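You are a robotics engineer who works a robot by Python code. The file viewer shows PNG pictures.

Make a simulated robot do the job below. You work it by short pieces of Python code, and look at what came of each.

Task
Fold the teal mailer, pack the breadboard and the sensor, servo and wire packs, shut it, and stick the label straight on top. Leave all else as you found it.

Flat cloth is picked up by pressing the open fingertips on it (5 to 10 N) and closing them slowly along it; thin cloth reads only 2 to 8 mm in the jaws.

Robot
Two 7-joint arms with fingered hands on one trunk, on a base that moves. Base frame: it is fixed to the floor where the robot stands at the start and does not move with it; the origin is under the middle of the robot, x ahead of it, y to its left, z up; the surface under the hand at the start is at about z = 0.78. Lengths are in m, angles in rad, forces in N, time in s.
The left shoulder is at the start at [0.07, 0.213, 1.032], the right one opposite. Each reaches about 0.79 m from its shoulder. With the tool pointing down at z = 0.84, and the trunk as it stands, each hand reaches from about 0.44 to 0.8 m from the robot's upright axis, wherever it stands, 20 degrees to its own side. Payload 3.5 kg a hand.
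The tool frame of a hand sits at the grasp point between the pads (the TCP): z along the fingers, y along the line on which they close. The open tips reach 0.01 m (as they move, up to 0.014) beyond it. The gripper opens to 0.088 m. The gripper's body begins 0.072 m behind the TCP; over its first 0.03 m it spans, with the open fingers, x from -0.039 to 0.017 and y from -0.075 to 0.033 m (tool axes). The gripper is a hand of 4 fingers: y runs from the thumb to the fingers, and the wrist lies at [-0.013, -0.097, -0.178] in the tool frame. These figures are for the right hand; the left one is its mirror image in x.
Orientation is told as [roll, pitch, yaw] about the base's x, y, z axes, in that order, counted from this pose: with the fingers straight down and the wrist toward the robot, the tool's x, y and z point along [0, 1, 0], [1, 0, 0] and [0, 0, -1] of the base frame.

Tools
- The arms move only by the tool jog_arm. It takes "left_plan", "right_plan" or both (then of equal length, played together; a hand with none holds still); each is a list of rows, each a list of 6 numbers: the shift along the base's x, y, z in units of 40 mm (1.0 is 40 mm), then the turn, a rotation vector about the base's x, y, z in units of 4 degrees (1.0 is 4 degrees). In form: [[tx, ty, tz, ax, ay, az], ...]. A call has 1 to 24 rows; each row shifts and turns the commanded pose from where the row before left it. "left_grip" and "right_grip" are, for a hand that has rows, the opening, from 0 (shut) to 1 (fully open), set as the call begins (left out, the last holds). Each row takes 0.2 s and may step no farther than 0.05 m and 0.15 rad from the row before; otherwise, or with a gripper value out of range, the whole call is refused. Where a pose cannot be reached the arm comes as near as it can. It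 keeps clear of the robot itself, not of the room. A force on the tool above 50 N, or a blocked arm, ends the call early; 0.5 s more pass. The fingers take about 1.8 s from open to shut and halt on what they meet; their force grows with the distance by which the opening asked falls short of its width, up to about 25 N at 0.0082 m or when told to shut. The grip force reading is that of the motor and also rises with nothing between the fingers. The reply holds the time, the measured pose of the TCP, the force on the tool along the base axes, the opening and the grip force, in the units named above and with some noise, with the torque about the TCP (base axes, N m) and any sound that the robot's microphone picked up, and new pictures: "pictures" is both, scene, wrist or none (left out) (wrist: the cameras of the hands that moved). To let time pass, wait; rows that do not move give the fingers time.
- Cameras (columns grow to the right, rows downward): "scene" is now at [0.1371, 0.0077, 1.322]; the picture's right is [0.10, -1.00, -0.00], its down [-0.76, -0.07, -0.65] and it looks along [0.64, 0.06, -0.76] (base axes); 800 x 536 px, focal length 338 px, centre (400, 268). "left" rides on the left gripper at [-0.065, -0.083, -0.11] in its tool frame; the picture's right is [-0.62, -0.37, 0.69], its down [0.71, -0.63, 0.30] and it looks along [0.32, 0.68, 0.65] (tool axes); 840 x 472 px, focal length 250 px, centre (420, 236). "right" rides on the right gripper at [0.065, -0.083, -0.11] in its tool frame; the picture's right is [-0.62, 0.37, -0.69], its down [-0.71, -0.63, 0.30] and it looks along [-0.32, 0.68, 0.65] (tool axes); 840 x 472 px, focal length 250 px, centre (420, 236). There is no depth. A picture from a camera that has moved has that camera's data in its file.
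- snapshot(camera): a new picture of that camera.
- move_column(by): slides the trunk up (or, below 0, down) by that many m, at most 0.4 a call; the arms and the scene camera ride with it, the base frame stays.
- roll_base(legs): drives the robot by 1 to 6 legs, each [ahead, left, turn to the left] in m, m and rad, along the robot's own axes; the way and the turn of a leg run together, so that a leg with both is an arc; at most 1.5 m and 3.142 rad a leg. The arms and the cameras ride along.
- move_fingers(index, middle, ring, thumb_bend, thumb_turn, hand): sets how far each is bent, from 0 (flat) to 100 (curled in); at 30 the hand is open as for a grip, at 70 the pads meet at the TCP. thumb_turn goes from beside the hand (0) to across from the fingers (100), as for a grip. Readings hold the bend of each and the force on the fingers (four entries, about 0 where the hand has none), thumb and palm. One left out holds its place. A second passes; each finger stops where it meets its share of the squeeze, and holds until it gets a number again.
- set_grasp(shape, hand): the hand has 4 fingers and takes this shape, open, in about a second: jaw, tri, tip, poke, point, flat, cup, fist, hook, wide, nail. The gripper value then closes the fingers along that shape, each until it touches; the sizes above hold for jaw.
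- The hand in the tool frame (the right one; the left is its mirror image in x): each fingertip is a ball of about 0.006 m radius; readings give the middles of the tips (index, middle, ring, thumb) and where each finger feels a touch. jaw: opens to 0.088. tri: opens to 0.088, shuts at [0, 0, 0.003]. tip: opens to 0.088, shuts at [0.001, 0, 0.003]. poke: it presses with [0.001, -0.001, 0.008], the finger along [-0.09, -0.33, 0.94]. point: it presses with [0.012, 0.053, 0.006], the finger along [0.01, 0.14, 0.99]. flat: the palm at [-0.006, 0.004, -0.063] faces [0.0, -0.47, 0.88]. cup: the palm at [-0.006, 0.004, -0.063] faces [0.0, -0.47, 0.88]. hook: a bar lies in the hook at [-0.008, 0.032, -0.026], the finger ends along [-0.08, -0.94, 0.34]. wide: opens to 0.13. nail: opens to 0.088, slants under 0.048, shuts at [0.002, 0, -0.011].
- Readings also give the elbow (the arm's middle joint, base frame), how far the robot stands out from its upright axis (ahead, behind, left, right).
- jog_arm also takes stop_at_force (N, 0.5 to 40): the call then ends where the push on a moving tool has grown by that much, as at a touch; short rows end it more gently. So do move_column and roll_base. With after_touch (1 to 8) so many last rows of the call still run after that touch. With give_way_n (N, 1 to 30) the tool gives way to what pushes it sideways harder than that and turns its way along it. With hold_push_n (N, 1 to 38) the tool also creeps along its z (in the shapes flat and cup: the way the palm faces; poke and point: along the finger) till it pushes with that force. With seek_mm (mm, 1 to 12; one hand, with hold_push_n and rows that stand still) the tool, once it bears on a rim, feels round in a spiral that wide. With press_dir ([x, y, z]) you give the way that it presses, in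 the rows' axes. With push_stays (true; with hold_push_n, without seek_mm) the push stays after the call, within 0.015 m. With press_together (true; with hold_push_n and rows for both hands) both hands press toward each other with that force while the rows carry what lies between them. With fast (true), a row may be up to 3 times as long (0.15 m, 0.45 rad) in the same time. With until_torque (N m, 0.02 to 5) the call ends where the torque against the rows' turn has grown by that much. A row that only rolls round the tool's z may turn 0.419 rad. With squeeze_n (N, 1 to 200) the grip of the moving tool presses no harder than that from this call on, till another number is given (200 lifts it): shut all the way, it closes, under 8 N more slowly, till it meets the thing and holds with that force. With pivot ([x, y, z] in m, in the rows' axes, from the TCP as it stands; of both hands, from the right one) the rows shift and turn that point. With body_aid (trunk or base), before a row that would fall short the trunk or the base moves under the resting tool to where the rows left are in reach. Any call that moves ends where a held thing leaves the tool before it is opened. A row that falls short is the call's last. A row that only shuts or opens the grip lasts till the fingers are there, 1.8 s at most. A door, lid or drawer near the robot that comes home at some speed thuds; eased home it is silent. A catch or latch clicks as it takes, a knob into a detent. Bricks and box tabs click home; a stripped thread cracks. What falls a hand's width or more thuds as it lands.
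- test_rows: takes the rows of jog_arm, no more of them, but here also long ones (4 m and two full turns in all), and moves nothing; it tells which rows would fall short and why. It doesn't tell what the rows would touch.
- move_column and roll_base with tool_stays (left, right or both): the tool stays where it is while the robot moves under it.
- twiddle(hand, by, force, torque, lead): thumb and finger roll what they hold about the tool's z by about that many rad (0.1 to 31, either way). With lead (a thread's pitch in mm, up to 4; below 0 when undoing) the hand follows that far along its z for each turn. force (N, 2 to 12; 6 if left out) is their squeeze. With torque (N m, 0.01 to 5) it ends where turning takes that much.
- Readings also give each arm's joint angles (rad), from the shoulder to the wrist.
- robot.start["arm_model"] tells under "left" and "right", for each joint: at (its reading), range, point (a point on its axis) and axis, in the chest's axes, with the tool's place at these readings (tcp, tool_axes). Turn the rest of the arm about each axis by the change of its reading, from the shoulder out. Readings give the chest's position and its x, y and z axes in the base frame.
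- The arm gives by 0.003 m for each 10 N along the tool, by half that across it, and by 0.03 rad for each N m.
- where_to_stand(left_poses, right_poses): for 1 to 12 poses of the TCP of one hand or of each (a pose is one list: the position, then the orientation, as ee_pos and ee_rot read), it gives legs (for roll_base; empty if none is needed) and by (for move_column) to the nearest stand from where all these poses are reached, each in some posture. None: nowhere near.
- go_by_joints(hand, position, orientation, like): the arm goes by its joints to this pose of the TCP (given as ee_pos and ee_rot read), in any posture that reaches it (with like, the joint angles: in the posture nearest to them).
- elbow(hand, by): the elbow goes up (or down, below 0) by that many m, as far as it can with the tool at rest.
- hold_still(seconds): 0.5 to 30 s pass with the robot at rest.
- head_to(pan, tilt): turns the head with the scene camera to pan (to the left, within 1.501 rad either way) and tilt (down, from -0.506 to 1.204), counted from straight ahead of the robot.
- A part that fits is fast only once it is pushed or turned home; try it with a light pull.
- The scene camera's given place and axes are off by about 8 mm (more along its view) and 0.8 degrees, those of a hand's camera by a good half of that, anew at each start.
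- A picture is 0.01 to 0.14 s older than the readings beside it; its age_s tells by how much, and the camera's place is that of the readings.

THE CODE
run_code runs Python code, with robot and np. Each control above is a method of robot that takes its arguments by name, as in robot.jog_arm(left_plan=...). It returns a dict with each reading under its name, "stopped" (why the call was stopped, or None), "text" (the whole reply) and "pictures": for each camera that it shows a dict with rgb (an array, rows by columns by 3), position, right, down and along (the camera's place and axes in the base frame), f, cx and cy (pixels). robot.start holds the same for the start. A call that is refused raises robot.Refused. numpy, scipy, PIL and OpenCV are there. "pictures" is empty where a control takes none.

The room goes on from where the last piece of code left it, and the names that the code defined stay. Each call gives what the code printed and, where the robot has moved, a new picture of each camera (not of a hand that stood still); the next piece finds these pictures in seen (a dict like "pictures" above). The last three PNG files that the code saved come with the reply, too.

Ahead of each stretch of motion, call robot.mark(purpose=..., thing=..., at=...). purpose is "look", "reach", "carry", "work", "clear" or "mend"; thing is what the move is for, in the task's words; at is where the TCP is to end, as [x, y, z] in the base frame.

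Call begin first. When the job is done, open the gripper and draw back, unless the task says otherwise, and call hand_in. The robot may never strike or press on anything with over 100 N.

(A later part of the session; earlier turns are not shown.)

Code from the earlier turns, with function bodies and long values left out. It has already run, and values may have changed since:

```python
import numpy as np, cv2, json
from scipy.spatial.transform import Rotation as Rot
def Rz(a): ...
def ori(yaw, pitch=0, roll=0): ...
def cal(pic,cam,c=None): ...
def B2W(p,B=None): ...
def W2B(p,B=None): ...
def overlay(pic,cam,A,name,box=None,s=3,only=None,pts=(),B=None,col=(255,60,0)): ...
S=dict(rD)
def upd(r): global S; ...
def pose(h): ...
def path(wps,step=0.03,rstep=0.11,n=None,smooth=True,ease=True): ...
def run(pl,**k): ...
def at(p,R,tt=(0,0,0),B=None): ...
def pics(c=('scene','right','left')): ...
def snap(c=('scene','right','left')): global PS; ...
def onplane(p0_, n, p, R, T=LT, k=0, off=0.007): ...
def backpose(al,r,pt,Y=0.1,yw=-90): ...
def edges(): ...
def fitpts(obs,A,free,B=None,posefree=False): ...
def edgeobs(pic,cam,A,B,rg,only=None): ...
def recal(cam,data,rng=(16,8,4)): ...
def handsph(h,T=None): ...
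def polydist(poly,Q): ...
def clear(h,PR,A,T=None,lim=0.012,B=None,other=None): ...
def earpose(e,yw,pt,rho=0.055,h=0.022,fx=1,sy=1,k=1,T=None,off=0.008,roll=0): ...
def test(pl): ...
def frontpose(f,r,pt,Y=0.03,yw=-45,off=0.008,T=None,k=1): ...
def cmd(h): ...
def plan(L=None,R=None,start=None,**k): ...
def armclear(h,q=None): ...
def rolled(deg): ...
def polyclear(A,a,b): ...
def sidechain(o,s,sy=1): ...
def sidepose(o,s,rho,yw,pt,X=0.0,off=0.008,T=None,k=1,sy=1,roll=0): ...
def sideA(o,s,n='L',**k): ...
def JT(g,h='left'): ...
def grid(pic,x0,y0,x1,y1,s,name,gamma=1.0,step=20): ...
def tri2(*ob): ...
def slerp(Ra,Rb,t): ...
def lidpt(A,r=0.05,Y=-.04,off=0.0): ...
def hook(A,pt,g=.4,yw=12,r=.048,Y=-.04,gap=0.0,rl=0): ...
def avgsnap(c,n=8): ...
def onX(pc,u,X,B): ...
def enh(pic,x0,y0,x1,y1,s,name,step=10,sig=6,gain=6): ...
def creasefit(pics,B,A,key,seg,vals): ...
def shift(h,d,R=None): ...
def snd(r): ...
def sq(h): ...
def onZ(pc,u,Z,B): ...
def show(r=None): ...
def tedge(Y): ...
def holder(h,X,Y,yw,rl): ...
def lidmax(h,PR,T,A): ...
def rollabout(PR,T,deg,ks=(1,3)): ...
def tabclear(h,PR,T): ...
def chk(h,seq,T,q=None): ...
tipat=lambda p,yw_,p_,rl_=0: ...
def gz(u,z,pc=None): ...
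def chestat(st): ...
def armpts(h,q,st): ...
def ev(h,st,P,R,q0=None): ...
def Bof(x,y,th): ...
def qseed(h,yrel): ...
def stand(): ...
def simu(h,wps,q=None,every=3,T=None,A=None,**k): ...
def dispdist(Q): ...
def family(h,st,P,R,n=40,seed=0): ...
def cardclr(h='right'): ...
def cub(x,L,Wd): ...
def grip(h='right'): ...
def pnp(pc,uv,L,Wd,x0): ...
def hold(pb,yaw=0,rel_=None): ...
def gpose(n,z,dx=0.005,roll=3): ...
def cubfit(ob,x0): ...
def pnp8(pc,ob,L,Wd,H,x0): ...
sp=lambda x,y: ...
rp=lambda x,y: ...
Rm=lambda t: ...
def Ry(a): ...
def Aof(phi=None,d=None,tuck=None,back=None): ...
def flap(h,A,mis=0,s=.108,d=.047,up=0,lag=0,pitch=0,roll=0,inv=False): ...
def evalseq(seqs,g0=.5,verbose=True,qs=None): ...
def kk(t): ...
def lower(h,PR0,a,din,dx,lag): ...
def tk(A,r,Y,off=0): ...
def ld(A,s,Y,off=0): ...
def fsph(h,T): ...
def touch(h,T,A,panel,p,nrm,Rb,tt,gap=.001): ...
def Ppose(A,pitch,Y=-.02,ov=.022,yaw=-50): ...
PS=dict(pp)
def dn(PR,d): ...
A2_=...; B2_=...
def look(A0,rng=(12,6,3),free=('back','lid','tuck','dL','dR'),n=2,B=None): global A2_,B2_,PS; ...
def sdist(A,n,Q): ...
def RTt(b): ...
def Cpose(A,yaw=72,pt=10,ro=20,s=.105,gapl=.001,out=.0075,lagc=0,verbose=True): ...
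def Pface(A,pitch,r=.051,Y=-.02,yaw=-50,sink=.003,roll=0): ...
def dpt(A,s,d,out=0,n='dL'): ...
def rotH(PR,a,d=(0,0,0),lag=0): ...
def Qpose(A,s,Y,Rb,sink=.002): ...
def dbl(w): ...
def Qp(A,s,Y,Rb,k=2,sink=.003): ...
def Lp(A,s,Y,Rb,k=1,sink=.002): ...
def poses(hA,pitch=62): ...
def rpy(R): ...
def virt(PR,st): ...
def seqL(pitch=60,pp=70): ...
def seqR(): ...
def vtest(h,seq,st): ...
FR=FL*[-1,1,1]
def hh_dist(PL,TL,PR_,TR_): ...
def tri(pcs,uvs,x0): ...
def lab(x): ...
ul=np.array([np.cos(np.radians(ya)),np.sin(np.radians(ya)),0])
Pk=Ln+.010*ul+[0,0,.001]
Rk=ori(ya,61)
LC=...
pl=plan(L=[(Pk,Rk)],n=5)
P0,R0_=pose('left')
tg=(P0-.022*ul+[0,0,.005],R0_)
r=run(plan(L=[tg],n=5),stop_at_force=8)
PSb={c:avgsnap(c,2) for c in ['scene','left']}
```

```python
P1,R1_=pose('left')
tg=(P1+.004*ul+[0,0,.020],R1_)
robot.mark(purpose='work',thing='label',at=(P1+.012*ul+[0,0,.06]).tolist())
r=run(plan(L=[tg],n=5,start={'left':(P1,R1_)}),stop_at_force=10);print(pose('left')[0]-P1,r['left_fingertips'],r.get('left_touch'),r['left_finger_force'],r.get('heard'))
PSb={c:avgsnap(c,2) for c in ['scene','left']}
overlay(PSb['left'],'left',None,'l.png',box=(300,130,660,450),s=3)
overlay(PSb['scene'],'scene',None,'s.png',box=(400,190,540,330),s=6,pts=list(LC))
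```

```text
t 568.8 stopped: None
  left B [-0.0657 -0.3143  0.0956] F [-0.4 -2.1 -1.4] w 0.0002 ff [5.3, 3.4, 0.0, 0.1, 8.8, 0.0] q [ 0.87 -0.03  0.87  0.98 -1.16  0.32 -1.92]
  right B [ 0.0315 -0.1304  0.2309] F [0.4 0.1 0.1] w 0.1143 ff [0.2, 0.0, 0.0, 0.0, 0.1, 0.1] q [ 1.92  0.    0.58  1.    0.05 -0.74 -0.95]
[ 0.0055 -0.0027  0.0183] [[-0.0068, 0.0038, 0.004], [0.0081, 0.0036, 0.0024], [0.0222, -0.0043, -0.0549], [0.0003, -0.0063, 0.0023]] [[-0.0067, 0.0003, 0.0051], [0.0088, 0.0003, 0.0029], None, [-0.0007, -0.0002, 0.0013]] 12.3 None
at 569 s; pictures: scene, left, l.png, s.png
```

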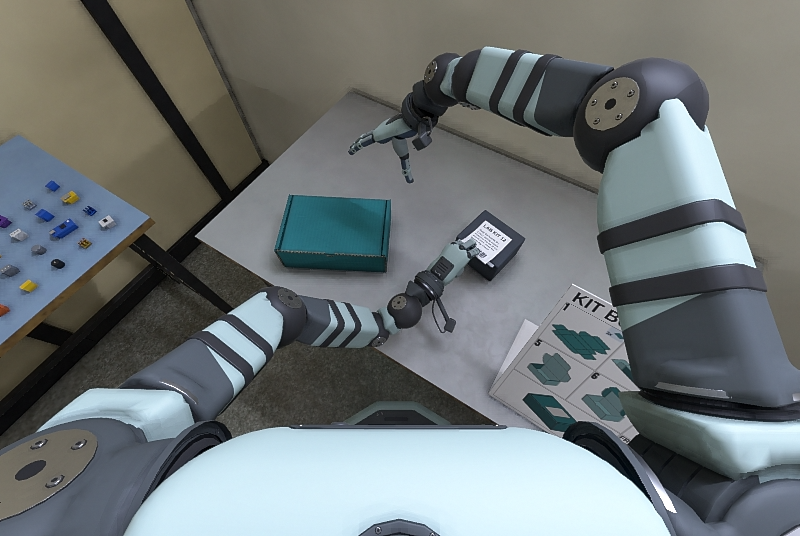

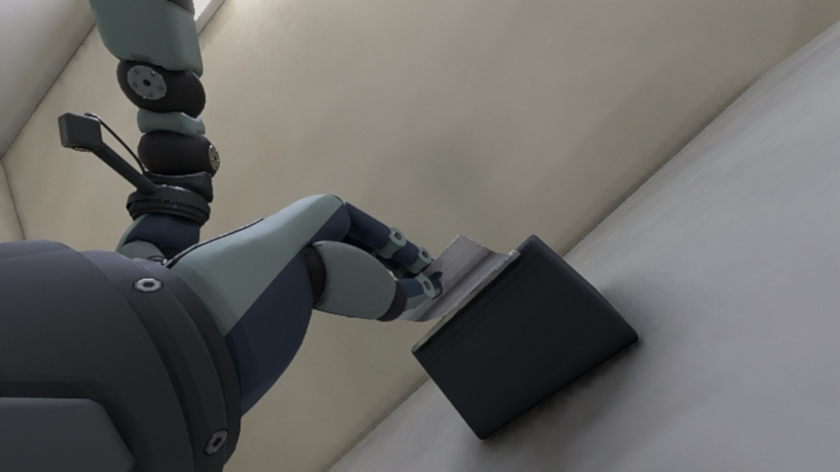

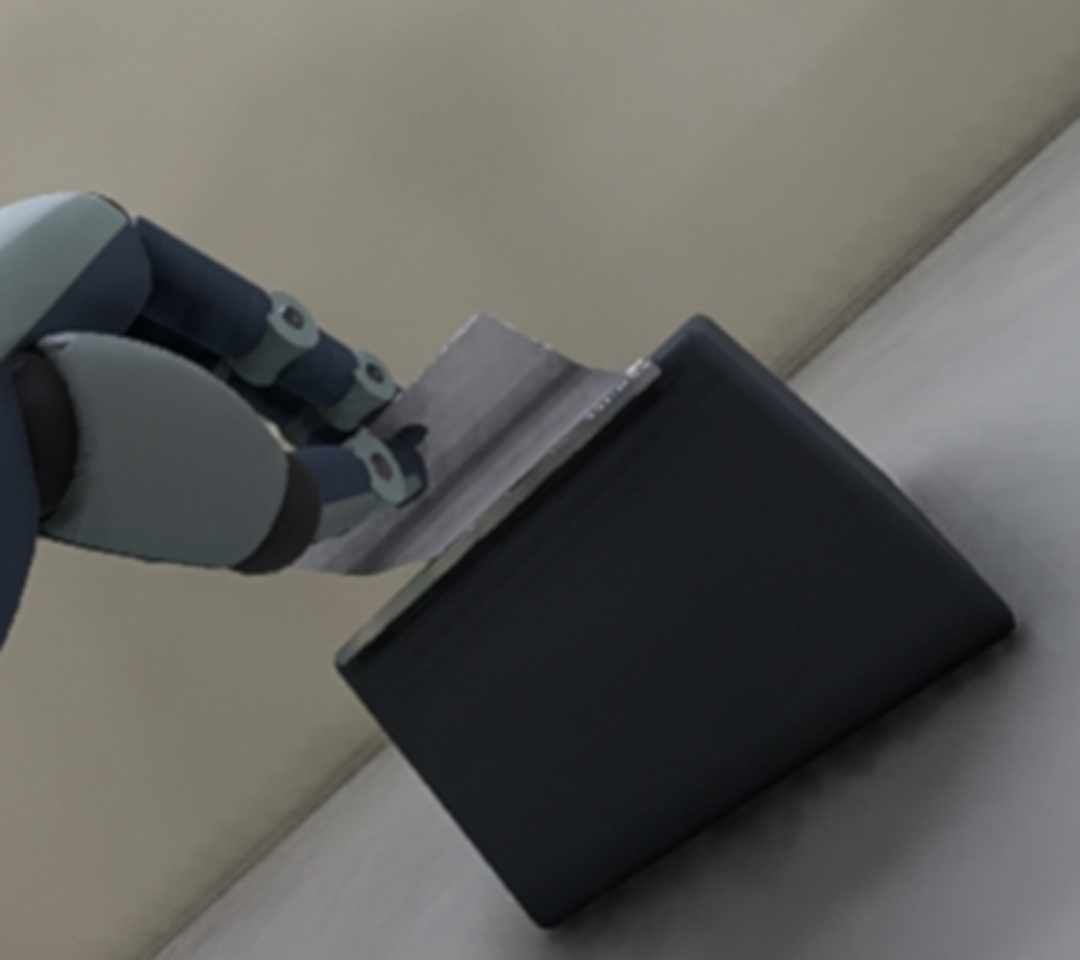

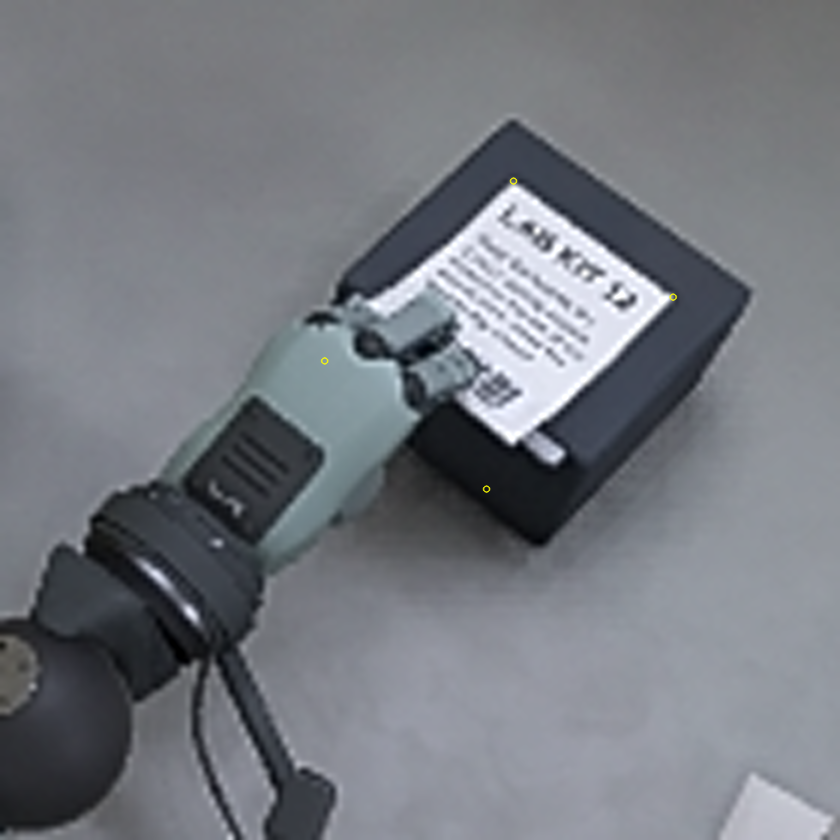

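```python
P2,R2_=pose('left')
tg=(P2+.009*ul+[0,0,.042],R2_)
r=run(plan(L=[tg],n=8,start={'left':(P2,R2_)}),stop_at_force=6);print(pose('left')[0]-P2,r['left_fingertips'],r.get('left_touch'),r['left_finger_force'],r.get('heard'))
PSb={c:avgsnap(c,2) for c in ['scene','left']}
overlay(PSb['left'],'left',None,'l.png',box=(330,150,730,470),s=2.7)
overlay(PSb['scene'],'scene',None,'s.png',box=(400,190,540,330),s=6,pts=list(LC))
```

```text
t 571.0 stopped: None
  left B [-0.0603 -0.3187  0.1373] F [-0.6  1.3 -0.5] w 0.0002 ff [5.1, 4.0, 0.0, 0.0, 9.5, 0.0] q [ 0.99  0.    0.87  1.19 -1.15  0.41 -1.98]
  right B [ 0.0315 -0.13    0.2308] F [ 0.5  0.3 -0.4] w 0.1143 ff [0.0, 0.0, 0.0, 0.0, 0.1, 0.1] q [ 1.92  0.    0.58  1.    0.05 -0.74 -0.95]
[ 0.0067 -0.0018  0.0417] [[-0.0074, 0.003, 0.0039], [0.0081, 0.0036, 0.0024], [0.0222, -0.0043, -0.0549], [0.0005, -0.0038, 0.002]] [[-0.006, -0.0002, 0.0035], [0.0071, 0.0003, 0.002], None, [-0.0003, -0.0003, 0.0021]] 12.6 None
at 571 s; pictures: scene, left, l.png, s.png
```

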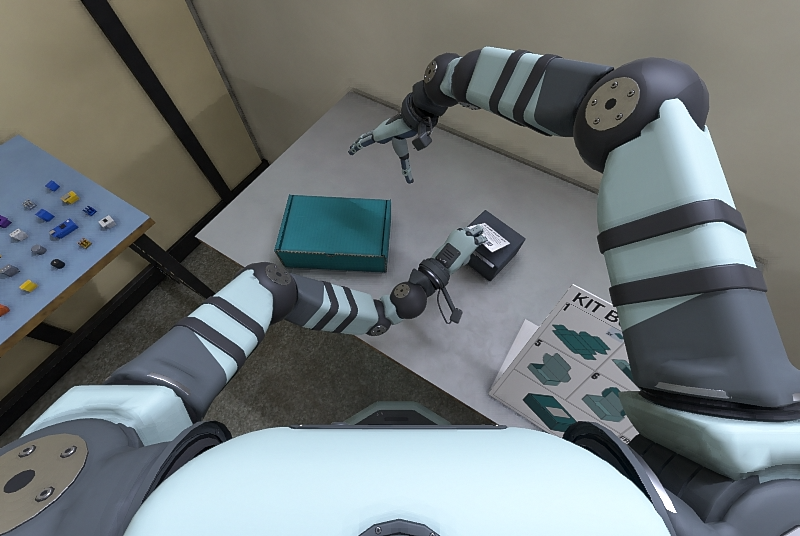

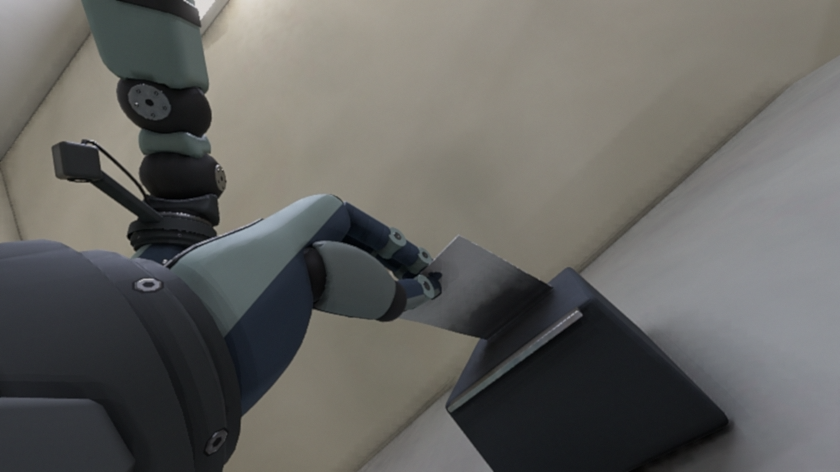

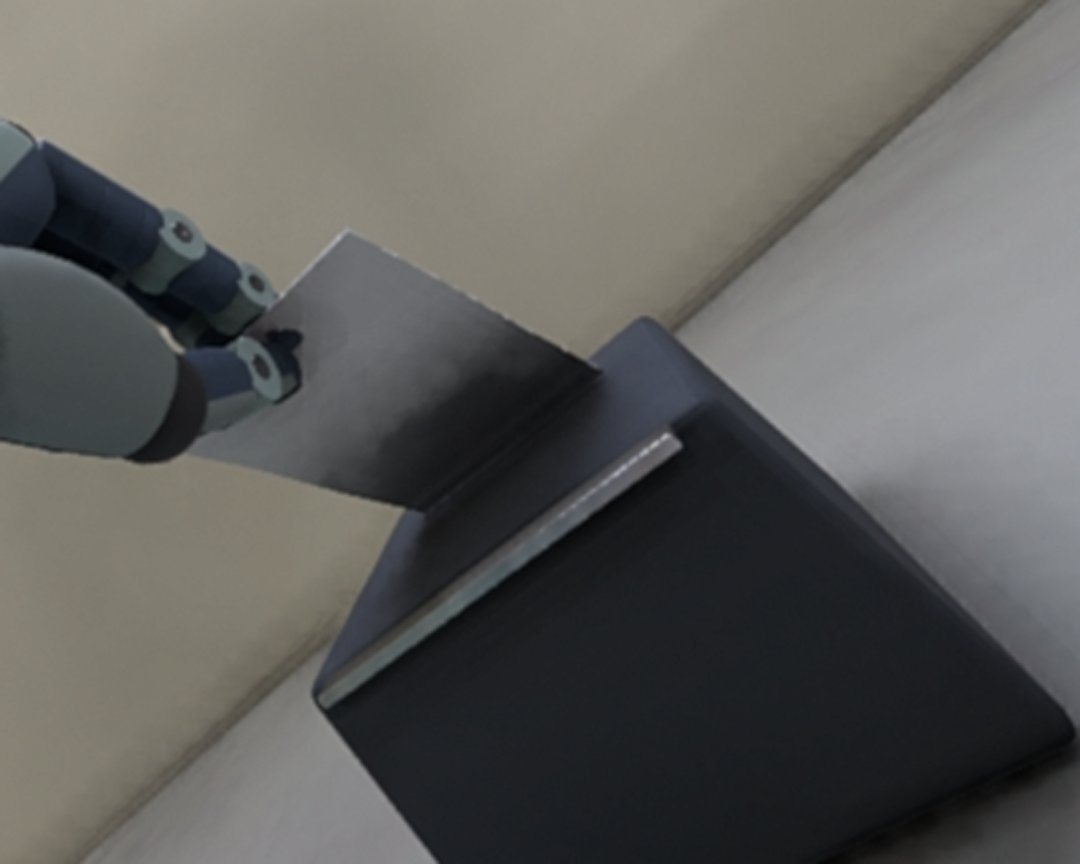

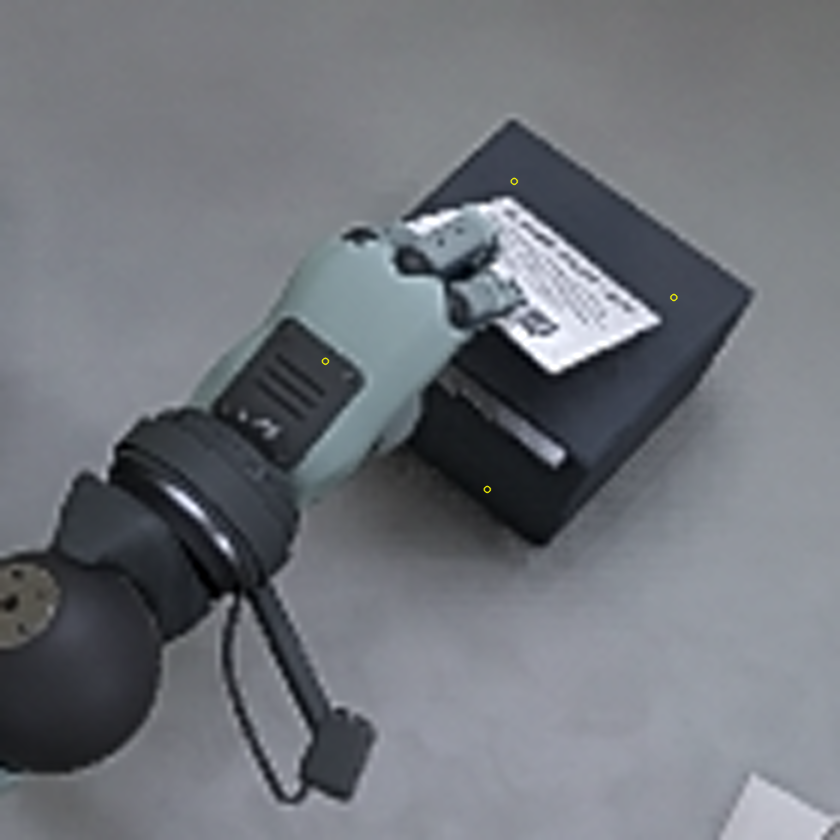

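```python
pcs=[cal(PSb['scene'],'scene'),cal(PSb['left'],'left')]
P,R=pose('left')
obs={'FL':([400+508/6,190+198/6],[330+423/2.7,150+512/2.7]),'FR':([400+661/6,190+319/6],[330+602/2.7,150+371/2.7]),'NR':([400+555/6,190+376/6],[330+349/2.7,150+230/2.7])}
for k,u in obs.items():
    x,e=tri(pcs,u,P+[.05,0,-.03]);print(k,x.round(4),round(e,2),'tool',((x-P)@R).round(4))
look(Aof(-.5,tuck=90,back=89.6,d=88),free=(),rng=(6,3),n=3);print(B2_)
overlay(PS['right'],'right',A2_,'r.png',box=(200,80,430,340),s=4,B=B2_,only=['front','lid','oL','oR','back','sL','sR'])
overlay(PS['scene'],'scene',A2_,'s.png',box=(265,180,405,285),s=7,B=B2_,only=['front','lid','oL','oR','back','sL','sR'])
```

```text
FL [ 0.7901 -0.0968  0.8569] 0.32 tool [ 0.0349 -0.0142  0.1052]
FR [ 0.766  -0.1674  0.8564] 0.15 tool [-0.0397 -0.0164  0.1025]
NR [ 0.6793 -0.1391  0.9221] 0.42 tool [-0.0367 -0.0027 -0.0091]
fit: shift [-0.0001  0.0011] turn -0.44 {} med 0.47 {'front': 61, 'back': 71, 'lid': 85, 'tuck': 55, 'oL': 55, 'oR': 82, 'dR': 2}
phi -0.5 tuck tip [-0.0748  0.      0.0036] crease [-0.0754  0.      0.0766]
left tips [[-0.059, -0.329, 0.138], [-0.05, -0.317, 0.139], [-0.081, -0.271, 0.16], [-0.057, -0.32, 0.133]] touch [[-0.0594, -0.3267, 0.1354], [-0.0517, -0.3161, 0.1366], None, [-0.0567, -0.3216, 0.136]]
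right tips [[0.059, -0.052, 0.244], [0.076, -0.051, 0.237], [0.093, -0.064, 0.24], [0.003, -0.168, 0.236]] touch []
{'o': array([0.6178, 0.2089, 0.7828]), 'th': np.float64(0.42862150469893223)}
at 571 s; pictures: r.png, s.png
```

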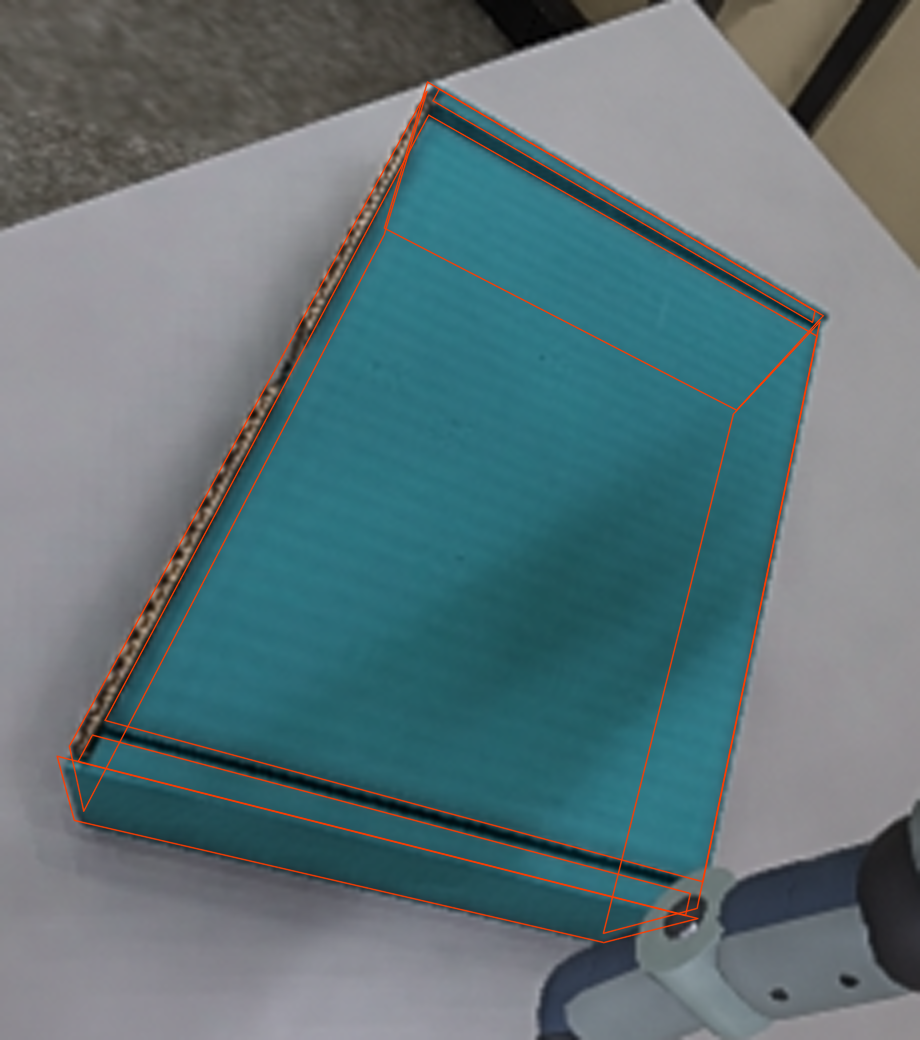

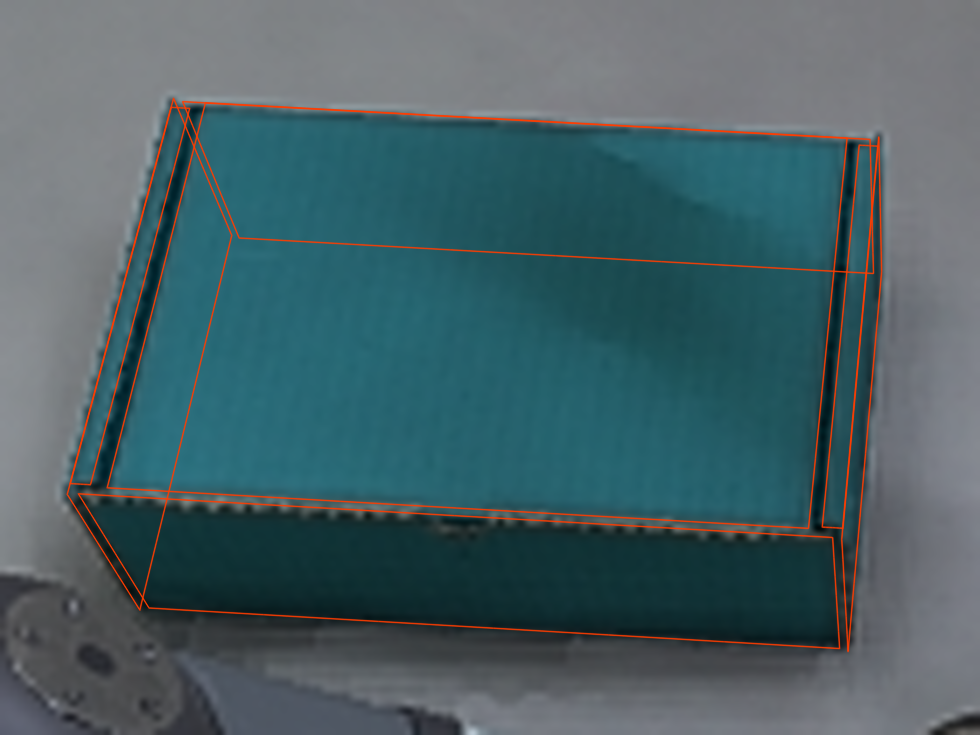

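```python
BOX=B2_;A0_=Aof(-.5,tuck=90,back=89.6,d=88)
TL=np.array(S['left_fingertips']);LT=np.array([[0.0349,-0.0142,0.1052],[-0.0397,-0.0164,0.1025]])
P,R=pose('left')
Hov=at((-.033,0.001,.148),ori(1.5,70))
Lw=[(P+[-.012,.012,.022],ori(-14,62)),(np.array([.635,.03,.958]),ori(3,66)),at((-.035,-.04,.162),ori(-3,69)),Hov]
for x in path([(P,R)]+Lw,n=12): print((x[0]+LT@x[1].T).round(3).tolist(),W2B(x[0]+LT@x[1].T).round(3).tolist(),hh_dist(x,TL,pose('right'),FR),clear('left',x,A0_,T=TL))
pl=plan(L=Lw,start={'left':(P,R)},step=.028)
if test(pl):
    robot.mark(purpose='carry',thing='label',at=Hov[0].tolist())
    r=upd(robot.set_grasp(shape='flat',hand='right'))
    r=run(pl);print(r['left_fingertips'],r.get('left_touch'),W2B(pose('left')[0]))
    PSc={c:avgsnap(c,4) for c in ['scene','left','right']}
    P,R=pose('left');pts=list(P+np.r_[LT,[[-0.0367,-0.0027,-0.0091],[0.040,0,-0.007]]]@R.T)
    overlay(PSc['right'],'right',None,'r.png',box=(150,80,430,340),s=4,pts=pts)
    overlay(PSc['scene'],'scene',None,'s.png',box=(265,170,405,285),s=7,pts=pts)
    overlay(PSc['left'],'left',None,'l.png',box=(330,150,730,470),s=2.7,pts=pts)
```

```text
[[0.79, -0.097, 0.857], [0.766, -0.167, 0.856]] [[0.03, -0.35, 0.074], [-0.022, -0.404, 0.074]] palm-cam 0.175 
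[[0.784, -0.09, 0.871], [0.761, -0.161, 0.87]] [[0.027, -0.341, 0.088], [-0.023, -0.396, 0.088]] palm-cam 0.161 
[[0.771, -0.067, 0.885], [0.753, -0.139, 0.884]] [[0.025, -0.315, 0.102], [-0.022, -0.373, 0.101]] palm-cam 0.145 
[[0.758, -0.035, 0.892], [0.745, -0.108, 0.891]] [[0.026, -0.28, 0.109], [-0.017, -0.341, 0.108]] f2-cam 0.132 
[[0.745, 0.002, 0.897], [0.737, -0.072, 0.896]] [[0.03, -0.241, 0.114], [-0.009, -0.305, 0.113]] f2-cam 0.125 
[[0.733, 0.04, 0.901], [0.729, -0.034, 0.9]] [[0.034, -0.201, 0.118], [0.0, -0.267, 0.117]] f1-thb 0.115 
[[0.721, 0.077, 0.902], [0.723, 0.002, 0.901]] [[0.039, -0.163, 0.12], [0.01, -0.231, 0.119]] f1-thb 0.103 
[[0.71, 0.114, 0.902], [0.718, 0.039, 0.901]] [[0.045, -0.125, 0.12], [0.021, -0.196, 0.118]] f1-thb 0.095 
[[0.7, 0.151, 0.901], [0.713, 0.077, 0.9]] [[0.051, -0.087, 0.118], [0.032, -0.159, 0.117]] f1-tip3 0.088 
[[0.69, 0.187, 0.898], [0.708, 0.115, 0.897]] [[0.056, -0.049, 0.115], [0.043, -0.123, 0.114]] f1-tip3 0.086 
[[0.677, 0.223, 0.894], [0.701, 0.152, 0.893]] [[0.06, -0.012, 0.111], [0.052, -0.086, 0.11]] f1-tip3 0.093 
[[0.663, 0.255, 0.886], [0.691, 0.186, 0.885]] [[0.06, 0.023, 0.104], [0.057, -0.052, 0.102]] f1-tip0 0.110 
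[[0.657, 0.269, 0.881], [0.686, 0.2, 0.88]] [[0.06, 0.038, 0.099], [0.059, -0.036, 0.098]] f0-tip0 0.117 
14 rows: ok
t 575.7 stopped: None
  left B [-0.0324 -0.0004  0.1491] F [0.  0.  0.4] w 0.0002 ff [4.8, 4.0, 0.1, 0.1, 9.4, 0.0] q [ 0.38  0.52  1.78  1.51 -1.3   0.03 -2.55]
  right B [ 0.0319 -0.129   0.2307] F [-0.4 -0.5  0.4] w 0.0806 ff [0.1, 0.1, 0.0, 0.1, 0.1, 0.0] q [ 1.92 -0.    0.58  1.    0.05 -0.74 -0.95]
[[-0.0061, 0.0035, 0.0035], [0.0081, 0.0047, 0.002], [0.0222, -0.0043, -0.0549], [0.0011, -0.005, 0.0021]] [[-0.0062, -0.0014, 0.003], [0.0079, -0.0006, 0.0022], None, [0.0015, -0.0009, 0.0018]] [-0.0324 -0.0004  0.1491]
at 576 s; pictures: scene, right, left, r.png, s.png, l.png
```

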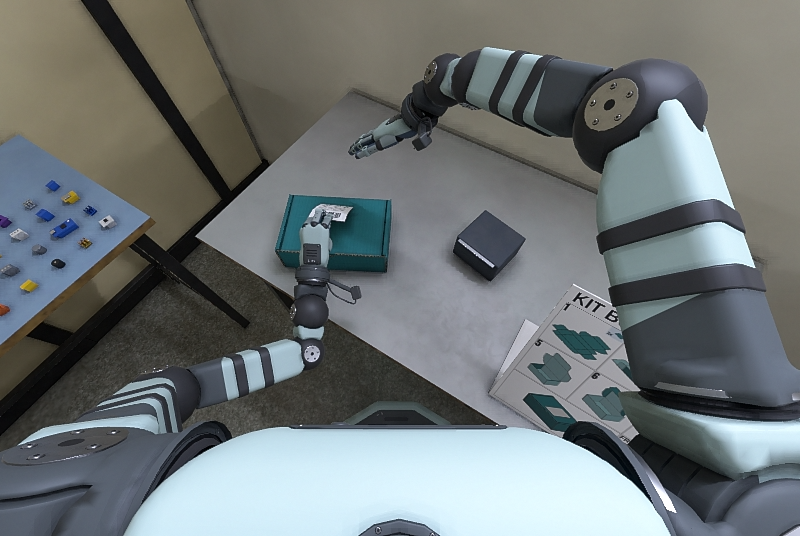

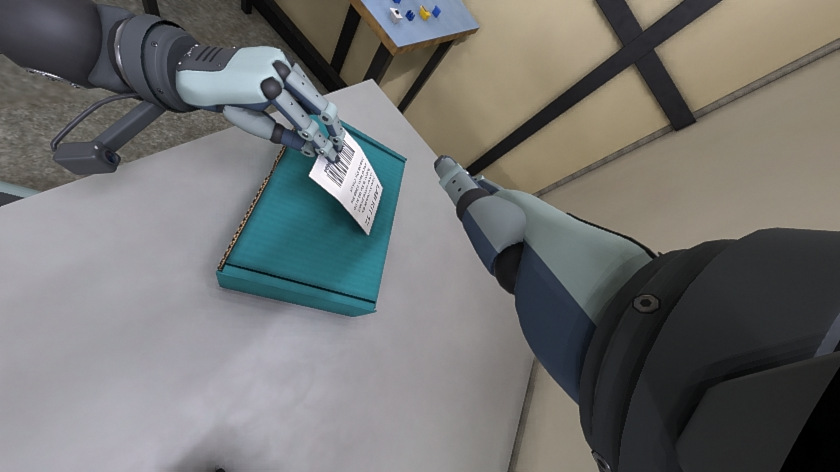

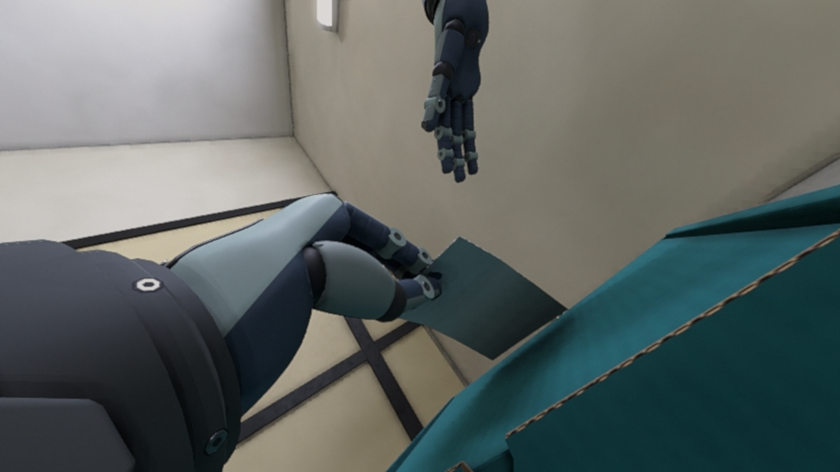

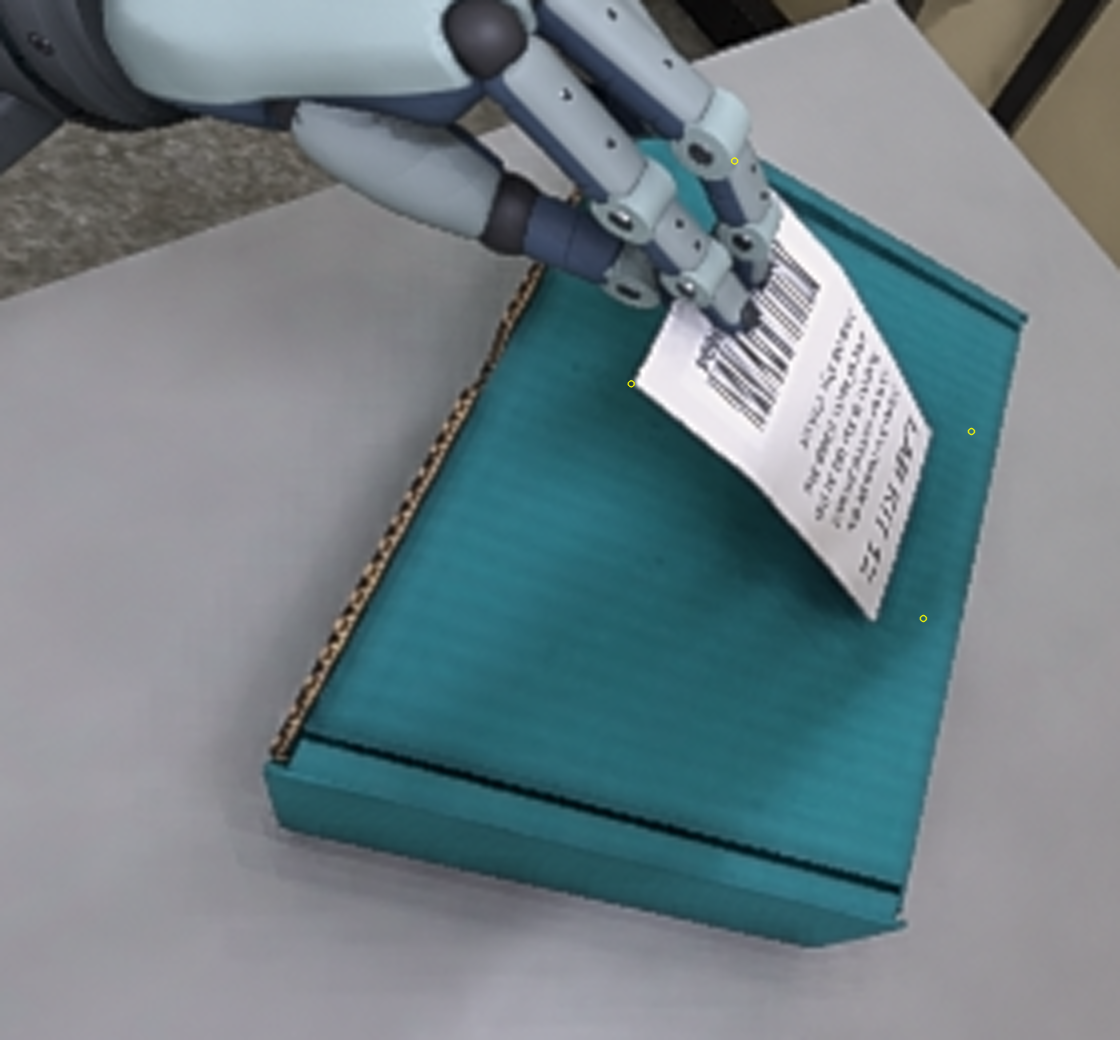

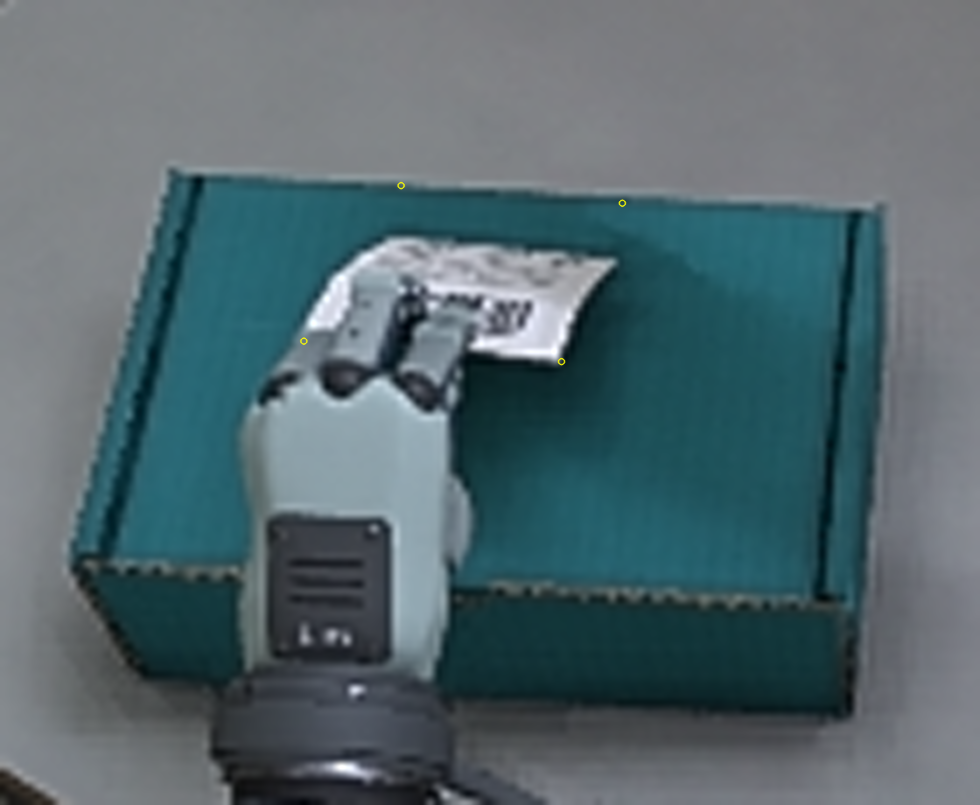

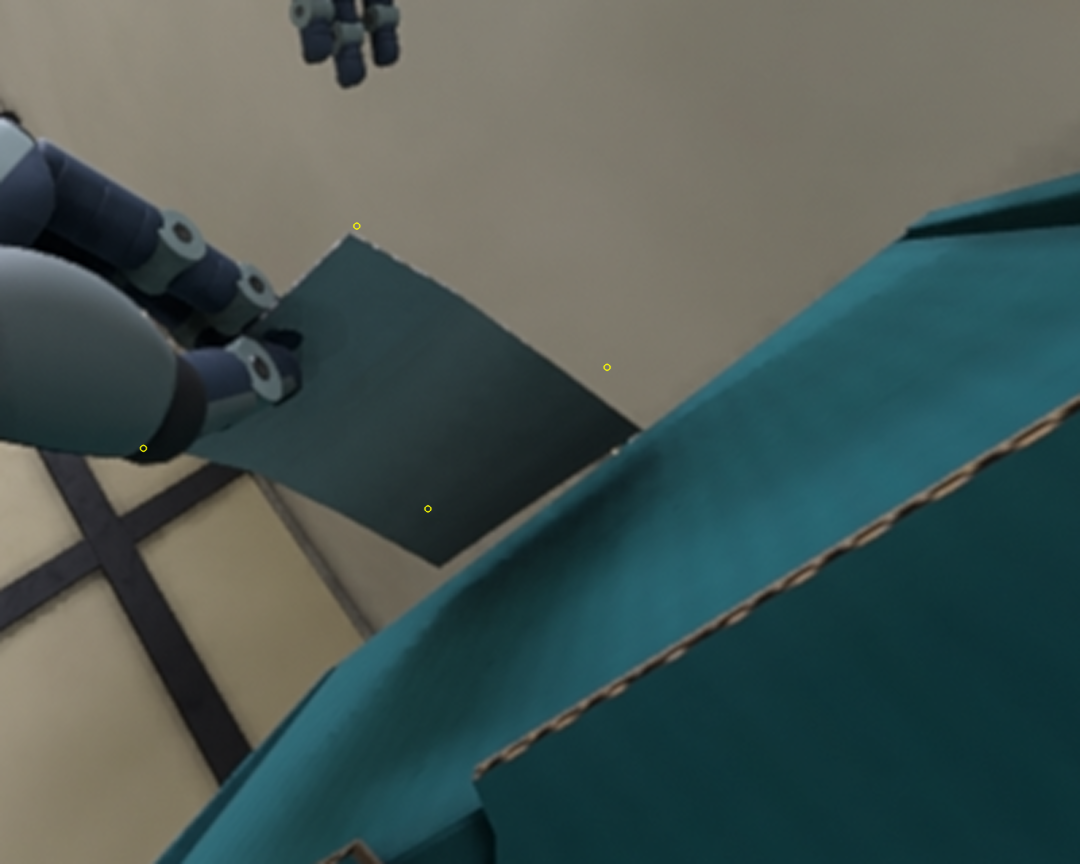

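```python
pcs=[cal(PSc[c],c) for c in ['scene','right','left']]
obs={'FL':([265+392/7,170+238/7],[150+931/4,80+432/4],[330+440/2.7,150+567/2.7]),'FR':([265+618/7,170+261/7],[150+874/4,80+620/4],[330+643/2.7,150+430/2.7]),'NR':([265+560/7,170+362/7],[150+635/4,80+384/4],[330+351/2.7,150+233/2.7])}
for k,u in obs.items():
    for sel in [(0,1,2),(0,1),(1,2)]:
        x,e=tri([pcs[i] for i in sel],[u[i] for i in sel],P+[.05,0,-.03]);print(k,sel,W2B(x).round(4),round(e,2),'tool',((x-P)@R).round(4))
# box top corners in the same pictures
bo={'backL':([265+174/7,170+171/7],[150+1028/4,80+317/4]),'backR':([265+885/7,170+205/7],[150+906/4,80+924/4]),'frontR':([265+848/7,170+604/7],[150+266/4,80+765/4])}
for k,u in bo.items():
    x,e=tri(pcs[:2],u,P);print(k,W2B(x).round(4),round(e,2))
print(W2B(pcs[2]['position']).round(4),W2B(pcs[1]['position']).round(4))
overlay(PSc['left'],'left',None,'l.png',box=(470,290,600,380),s=8)
overlay(PSc['right'],'right',None,'r.png',box=(295,115,415,255),s=7)
```

```text
FL (0, 1, 2) [0.0514 0.0416 0.0855] 0.66 tool [ 0.0397 -0.0314  0.1014]
FL (0, 1) [0.0524 0.0423 0.0833] 0.14 tool [ 0.0403 -0.0331  0.1031]
FL (1, 2) [0.0516 0.0418 0.0855] 0.65 tool [ 0.0399 -0.0313  0.1016]
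FR (0, 1, 2) [ 0.0497 -0.0341  0.0818] 1.08 tool [-0.0359 -0.036   0.0991]
FR (0, 1) [ 0.0504 -0.0349  0.0802] 0.14 tool [-0.0367 -0.0374  0.1002]
FR (1, 2) [ 0.05   -0.0339  0.0818] 1.11 tool [-0.0358 -0.036   0.0993]
NR (0, 1, 2) [-0.0406 -0.0358  0.1494] 1.06 tool [-0.0351 -0.0028 -0.0087]
NR (0, 1) [-0.0402 -0.0365  0.1487] 0.11 tool [-0.0358 -0.0033 -0.0081]
NR (1, 2) [-0.0405 -0.0357  0.1494] 1.11 tool [-0.0351 -0.0027 -0.0086]
backL [0.0831 0.126  0.0754] 0.42
backR [ 0.0857 -0.1233  0.0739] 0.21
frontR [-0.0772 -0.1246  0.0772] 0.34
[-0.1674 -0.0694  0.1035] [-0.0398 -0.1804  0.3629]
at 576 s; pictures: l.png, r.png
```

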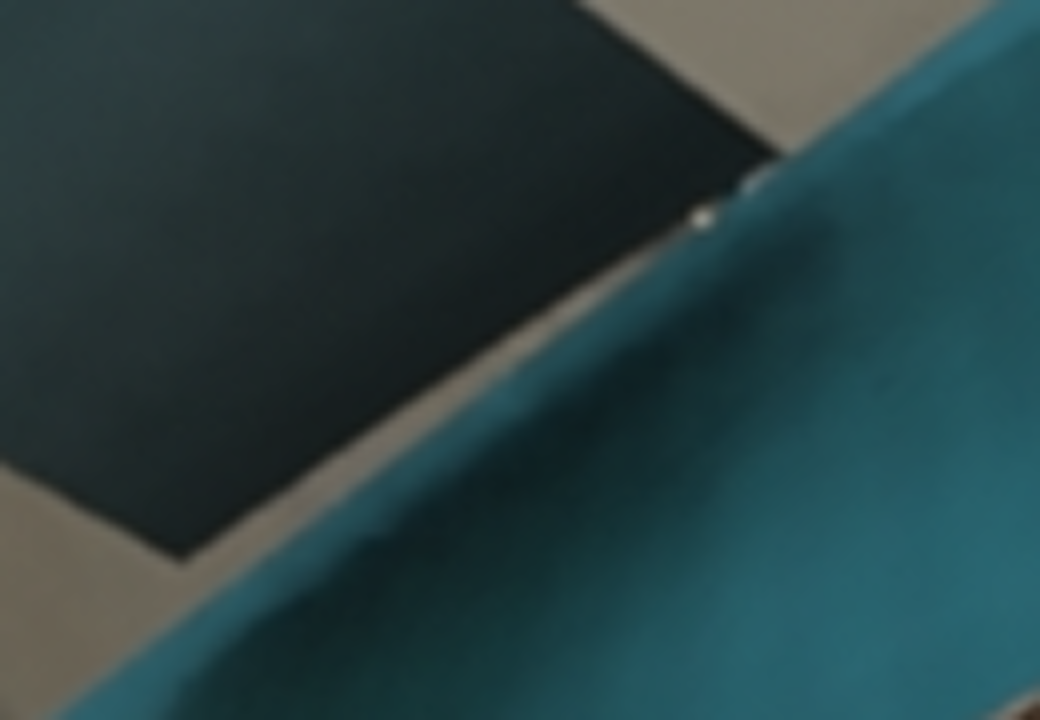

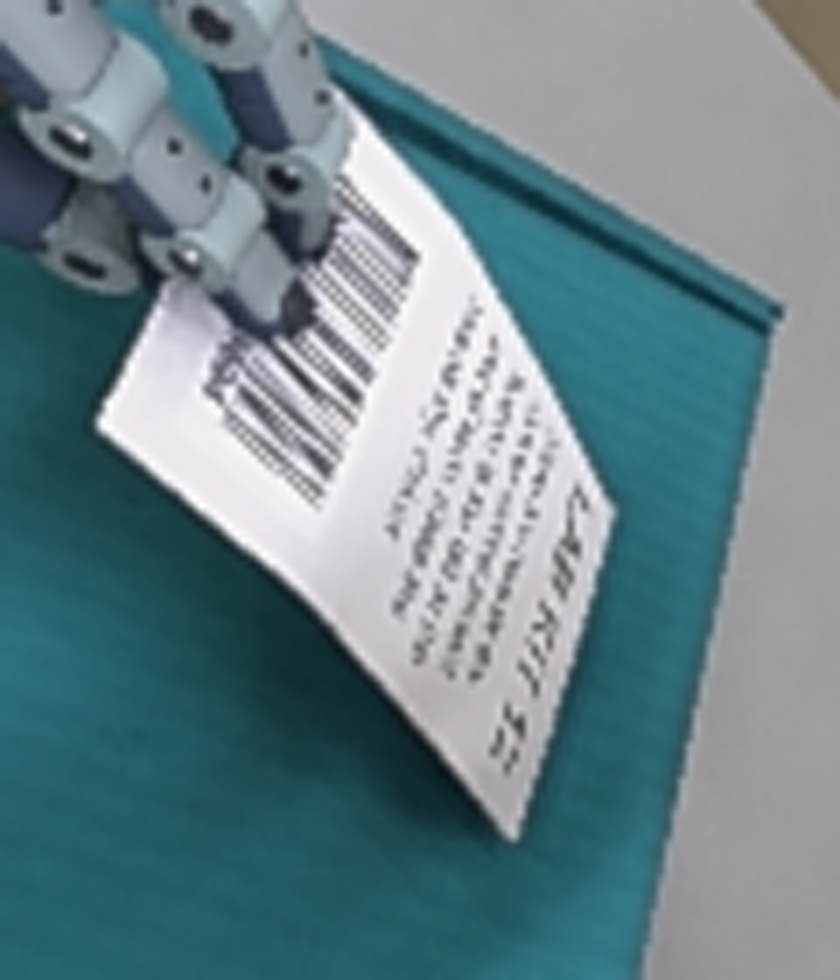

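```python
BOX=dict(o=B2W([0.0035,0.001,0]),th=BOX['th']+np.radians(.5))   # centred on the box top as triangulated
def T3(u):
    return (tri(pcs,u,P)[0]+tri(pcs[:2],u[:2],P)[0])/2
C3={k:W2B(T3(u)) for k,u in obs.items()};print(C3)
a=C3['FL']-C3['FR'];a/=np.linalg.norm(a);d=C3['FR']-C3['NR'];dl=np.linalg.norm(d);d/=dl;print(np.degrees(a@d))
a2=a-.6*(a@d)*d;a2/=np.linalg.norm(a2)
Rc=Rot.from_rotvec(np.cross(a2,[0,1,0]));print(np.degrees(Rc.as_rotvec()),Rc.apply(d))
Fc=(C3['FL']+C3['FR'])/2;Pb=W2B(P);Rb=Rz(BOX['th']).T@R
Ft=Rb.T@(Fc-Pb);Rb2=Rc.as_matrix()@Rb;print(Ft,np.linalg.norm(Ft))
tg=at((.0585,0,.082),Rb2,Ft);print(W2B(tg[0]),Pb)
pl=plan(L=[tg],n=4,start={'left':(P,R)})
if test(pl):
    robot.mark(purpose='carry',thing='label',at=tg[0].tolist())
    r=run(pl)
    PSc={c:avgsnap(c,4) for c in ['scene','left','right']}
    P,R=pose('left');print(W2B(P)-W2B(tg[0]),np.degrees(Rot.from_matrix(R@tg[1].T).as_rotvec()))
    overlay(PSc['right'],'right',None,'r.png',box=(295,115,415,255),s=7)
    overlay(PSc['scene'],'scene',None,'s.png',box=(295,185,375,235),s=12)
    overlay(PSc['left'],'left',None,'l.png',box=(440,220,600,380),s=6)
```

```text
{'FL': array([0.0487, 0.0405, 0.0844]), 'FR': array([ 0.0462, -0.0359,  0.081 ]), 'NR': array([-0.0442, -0.0368,  0.1491])}
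0.4242546079740254
[-2.6702  0.      1.652 ] [ 0.799   0.003  -0.6013]
[ 0.0019 -0.0345  0.101 ] 0.10670297253028672
[-0.0249 -0.0028  0.1486] [-0.036  -0.0011  0.1491]
4 rows: ok
t 576.7 stopped: None
  left B [-0.0239 -0.0019  0.1468] F [ 0.9  0.6 -0.4] w 0.0002 ff [4.9, 4.0, 0.0, 0.0, 9.1, 0.0] q [ 0.39  0.47  1.81  1.45 -1.3   0.05 -2.51]
  right B [ 0.0274 -0.1305  0.2307] F [ 0.5 -0.  -0.2] w 0.0806 ff [0.0, 0.0, 0.0, 0.0, 0.0, 0.0] q [ 1.92  0.    0.58  1.    0.05 -0.74 -0.95]
[ 0.0009  0.0009 -0.0018] [-0.0115 -0.1104 -0.0888]
at 577 s; pictures: scene, left, r.png, s.png, l.png
```

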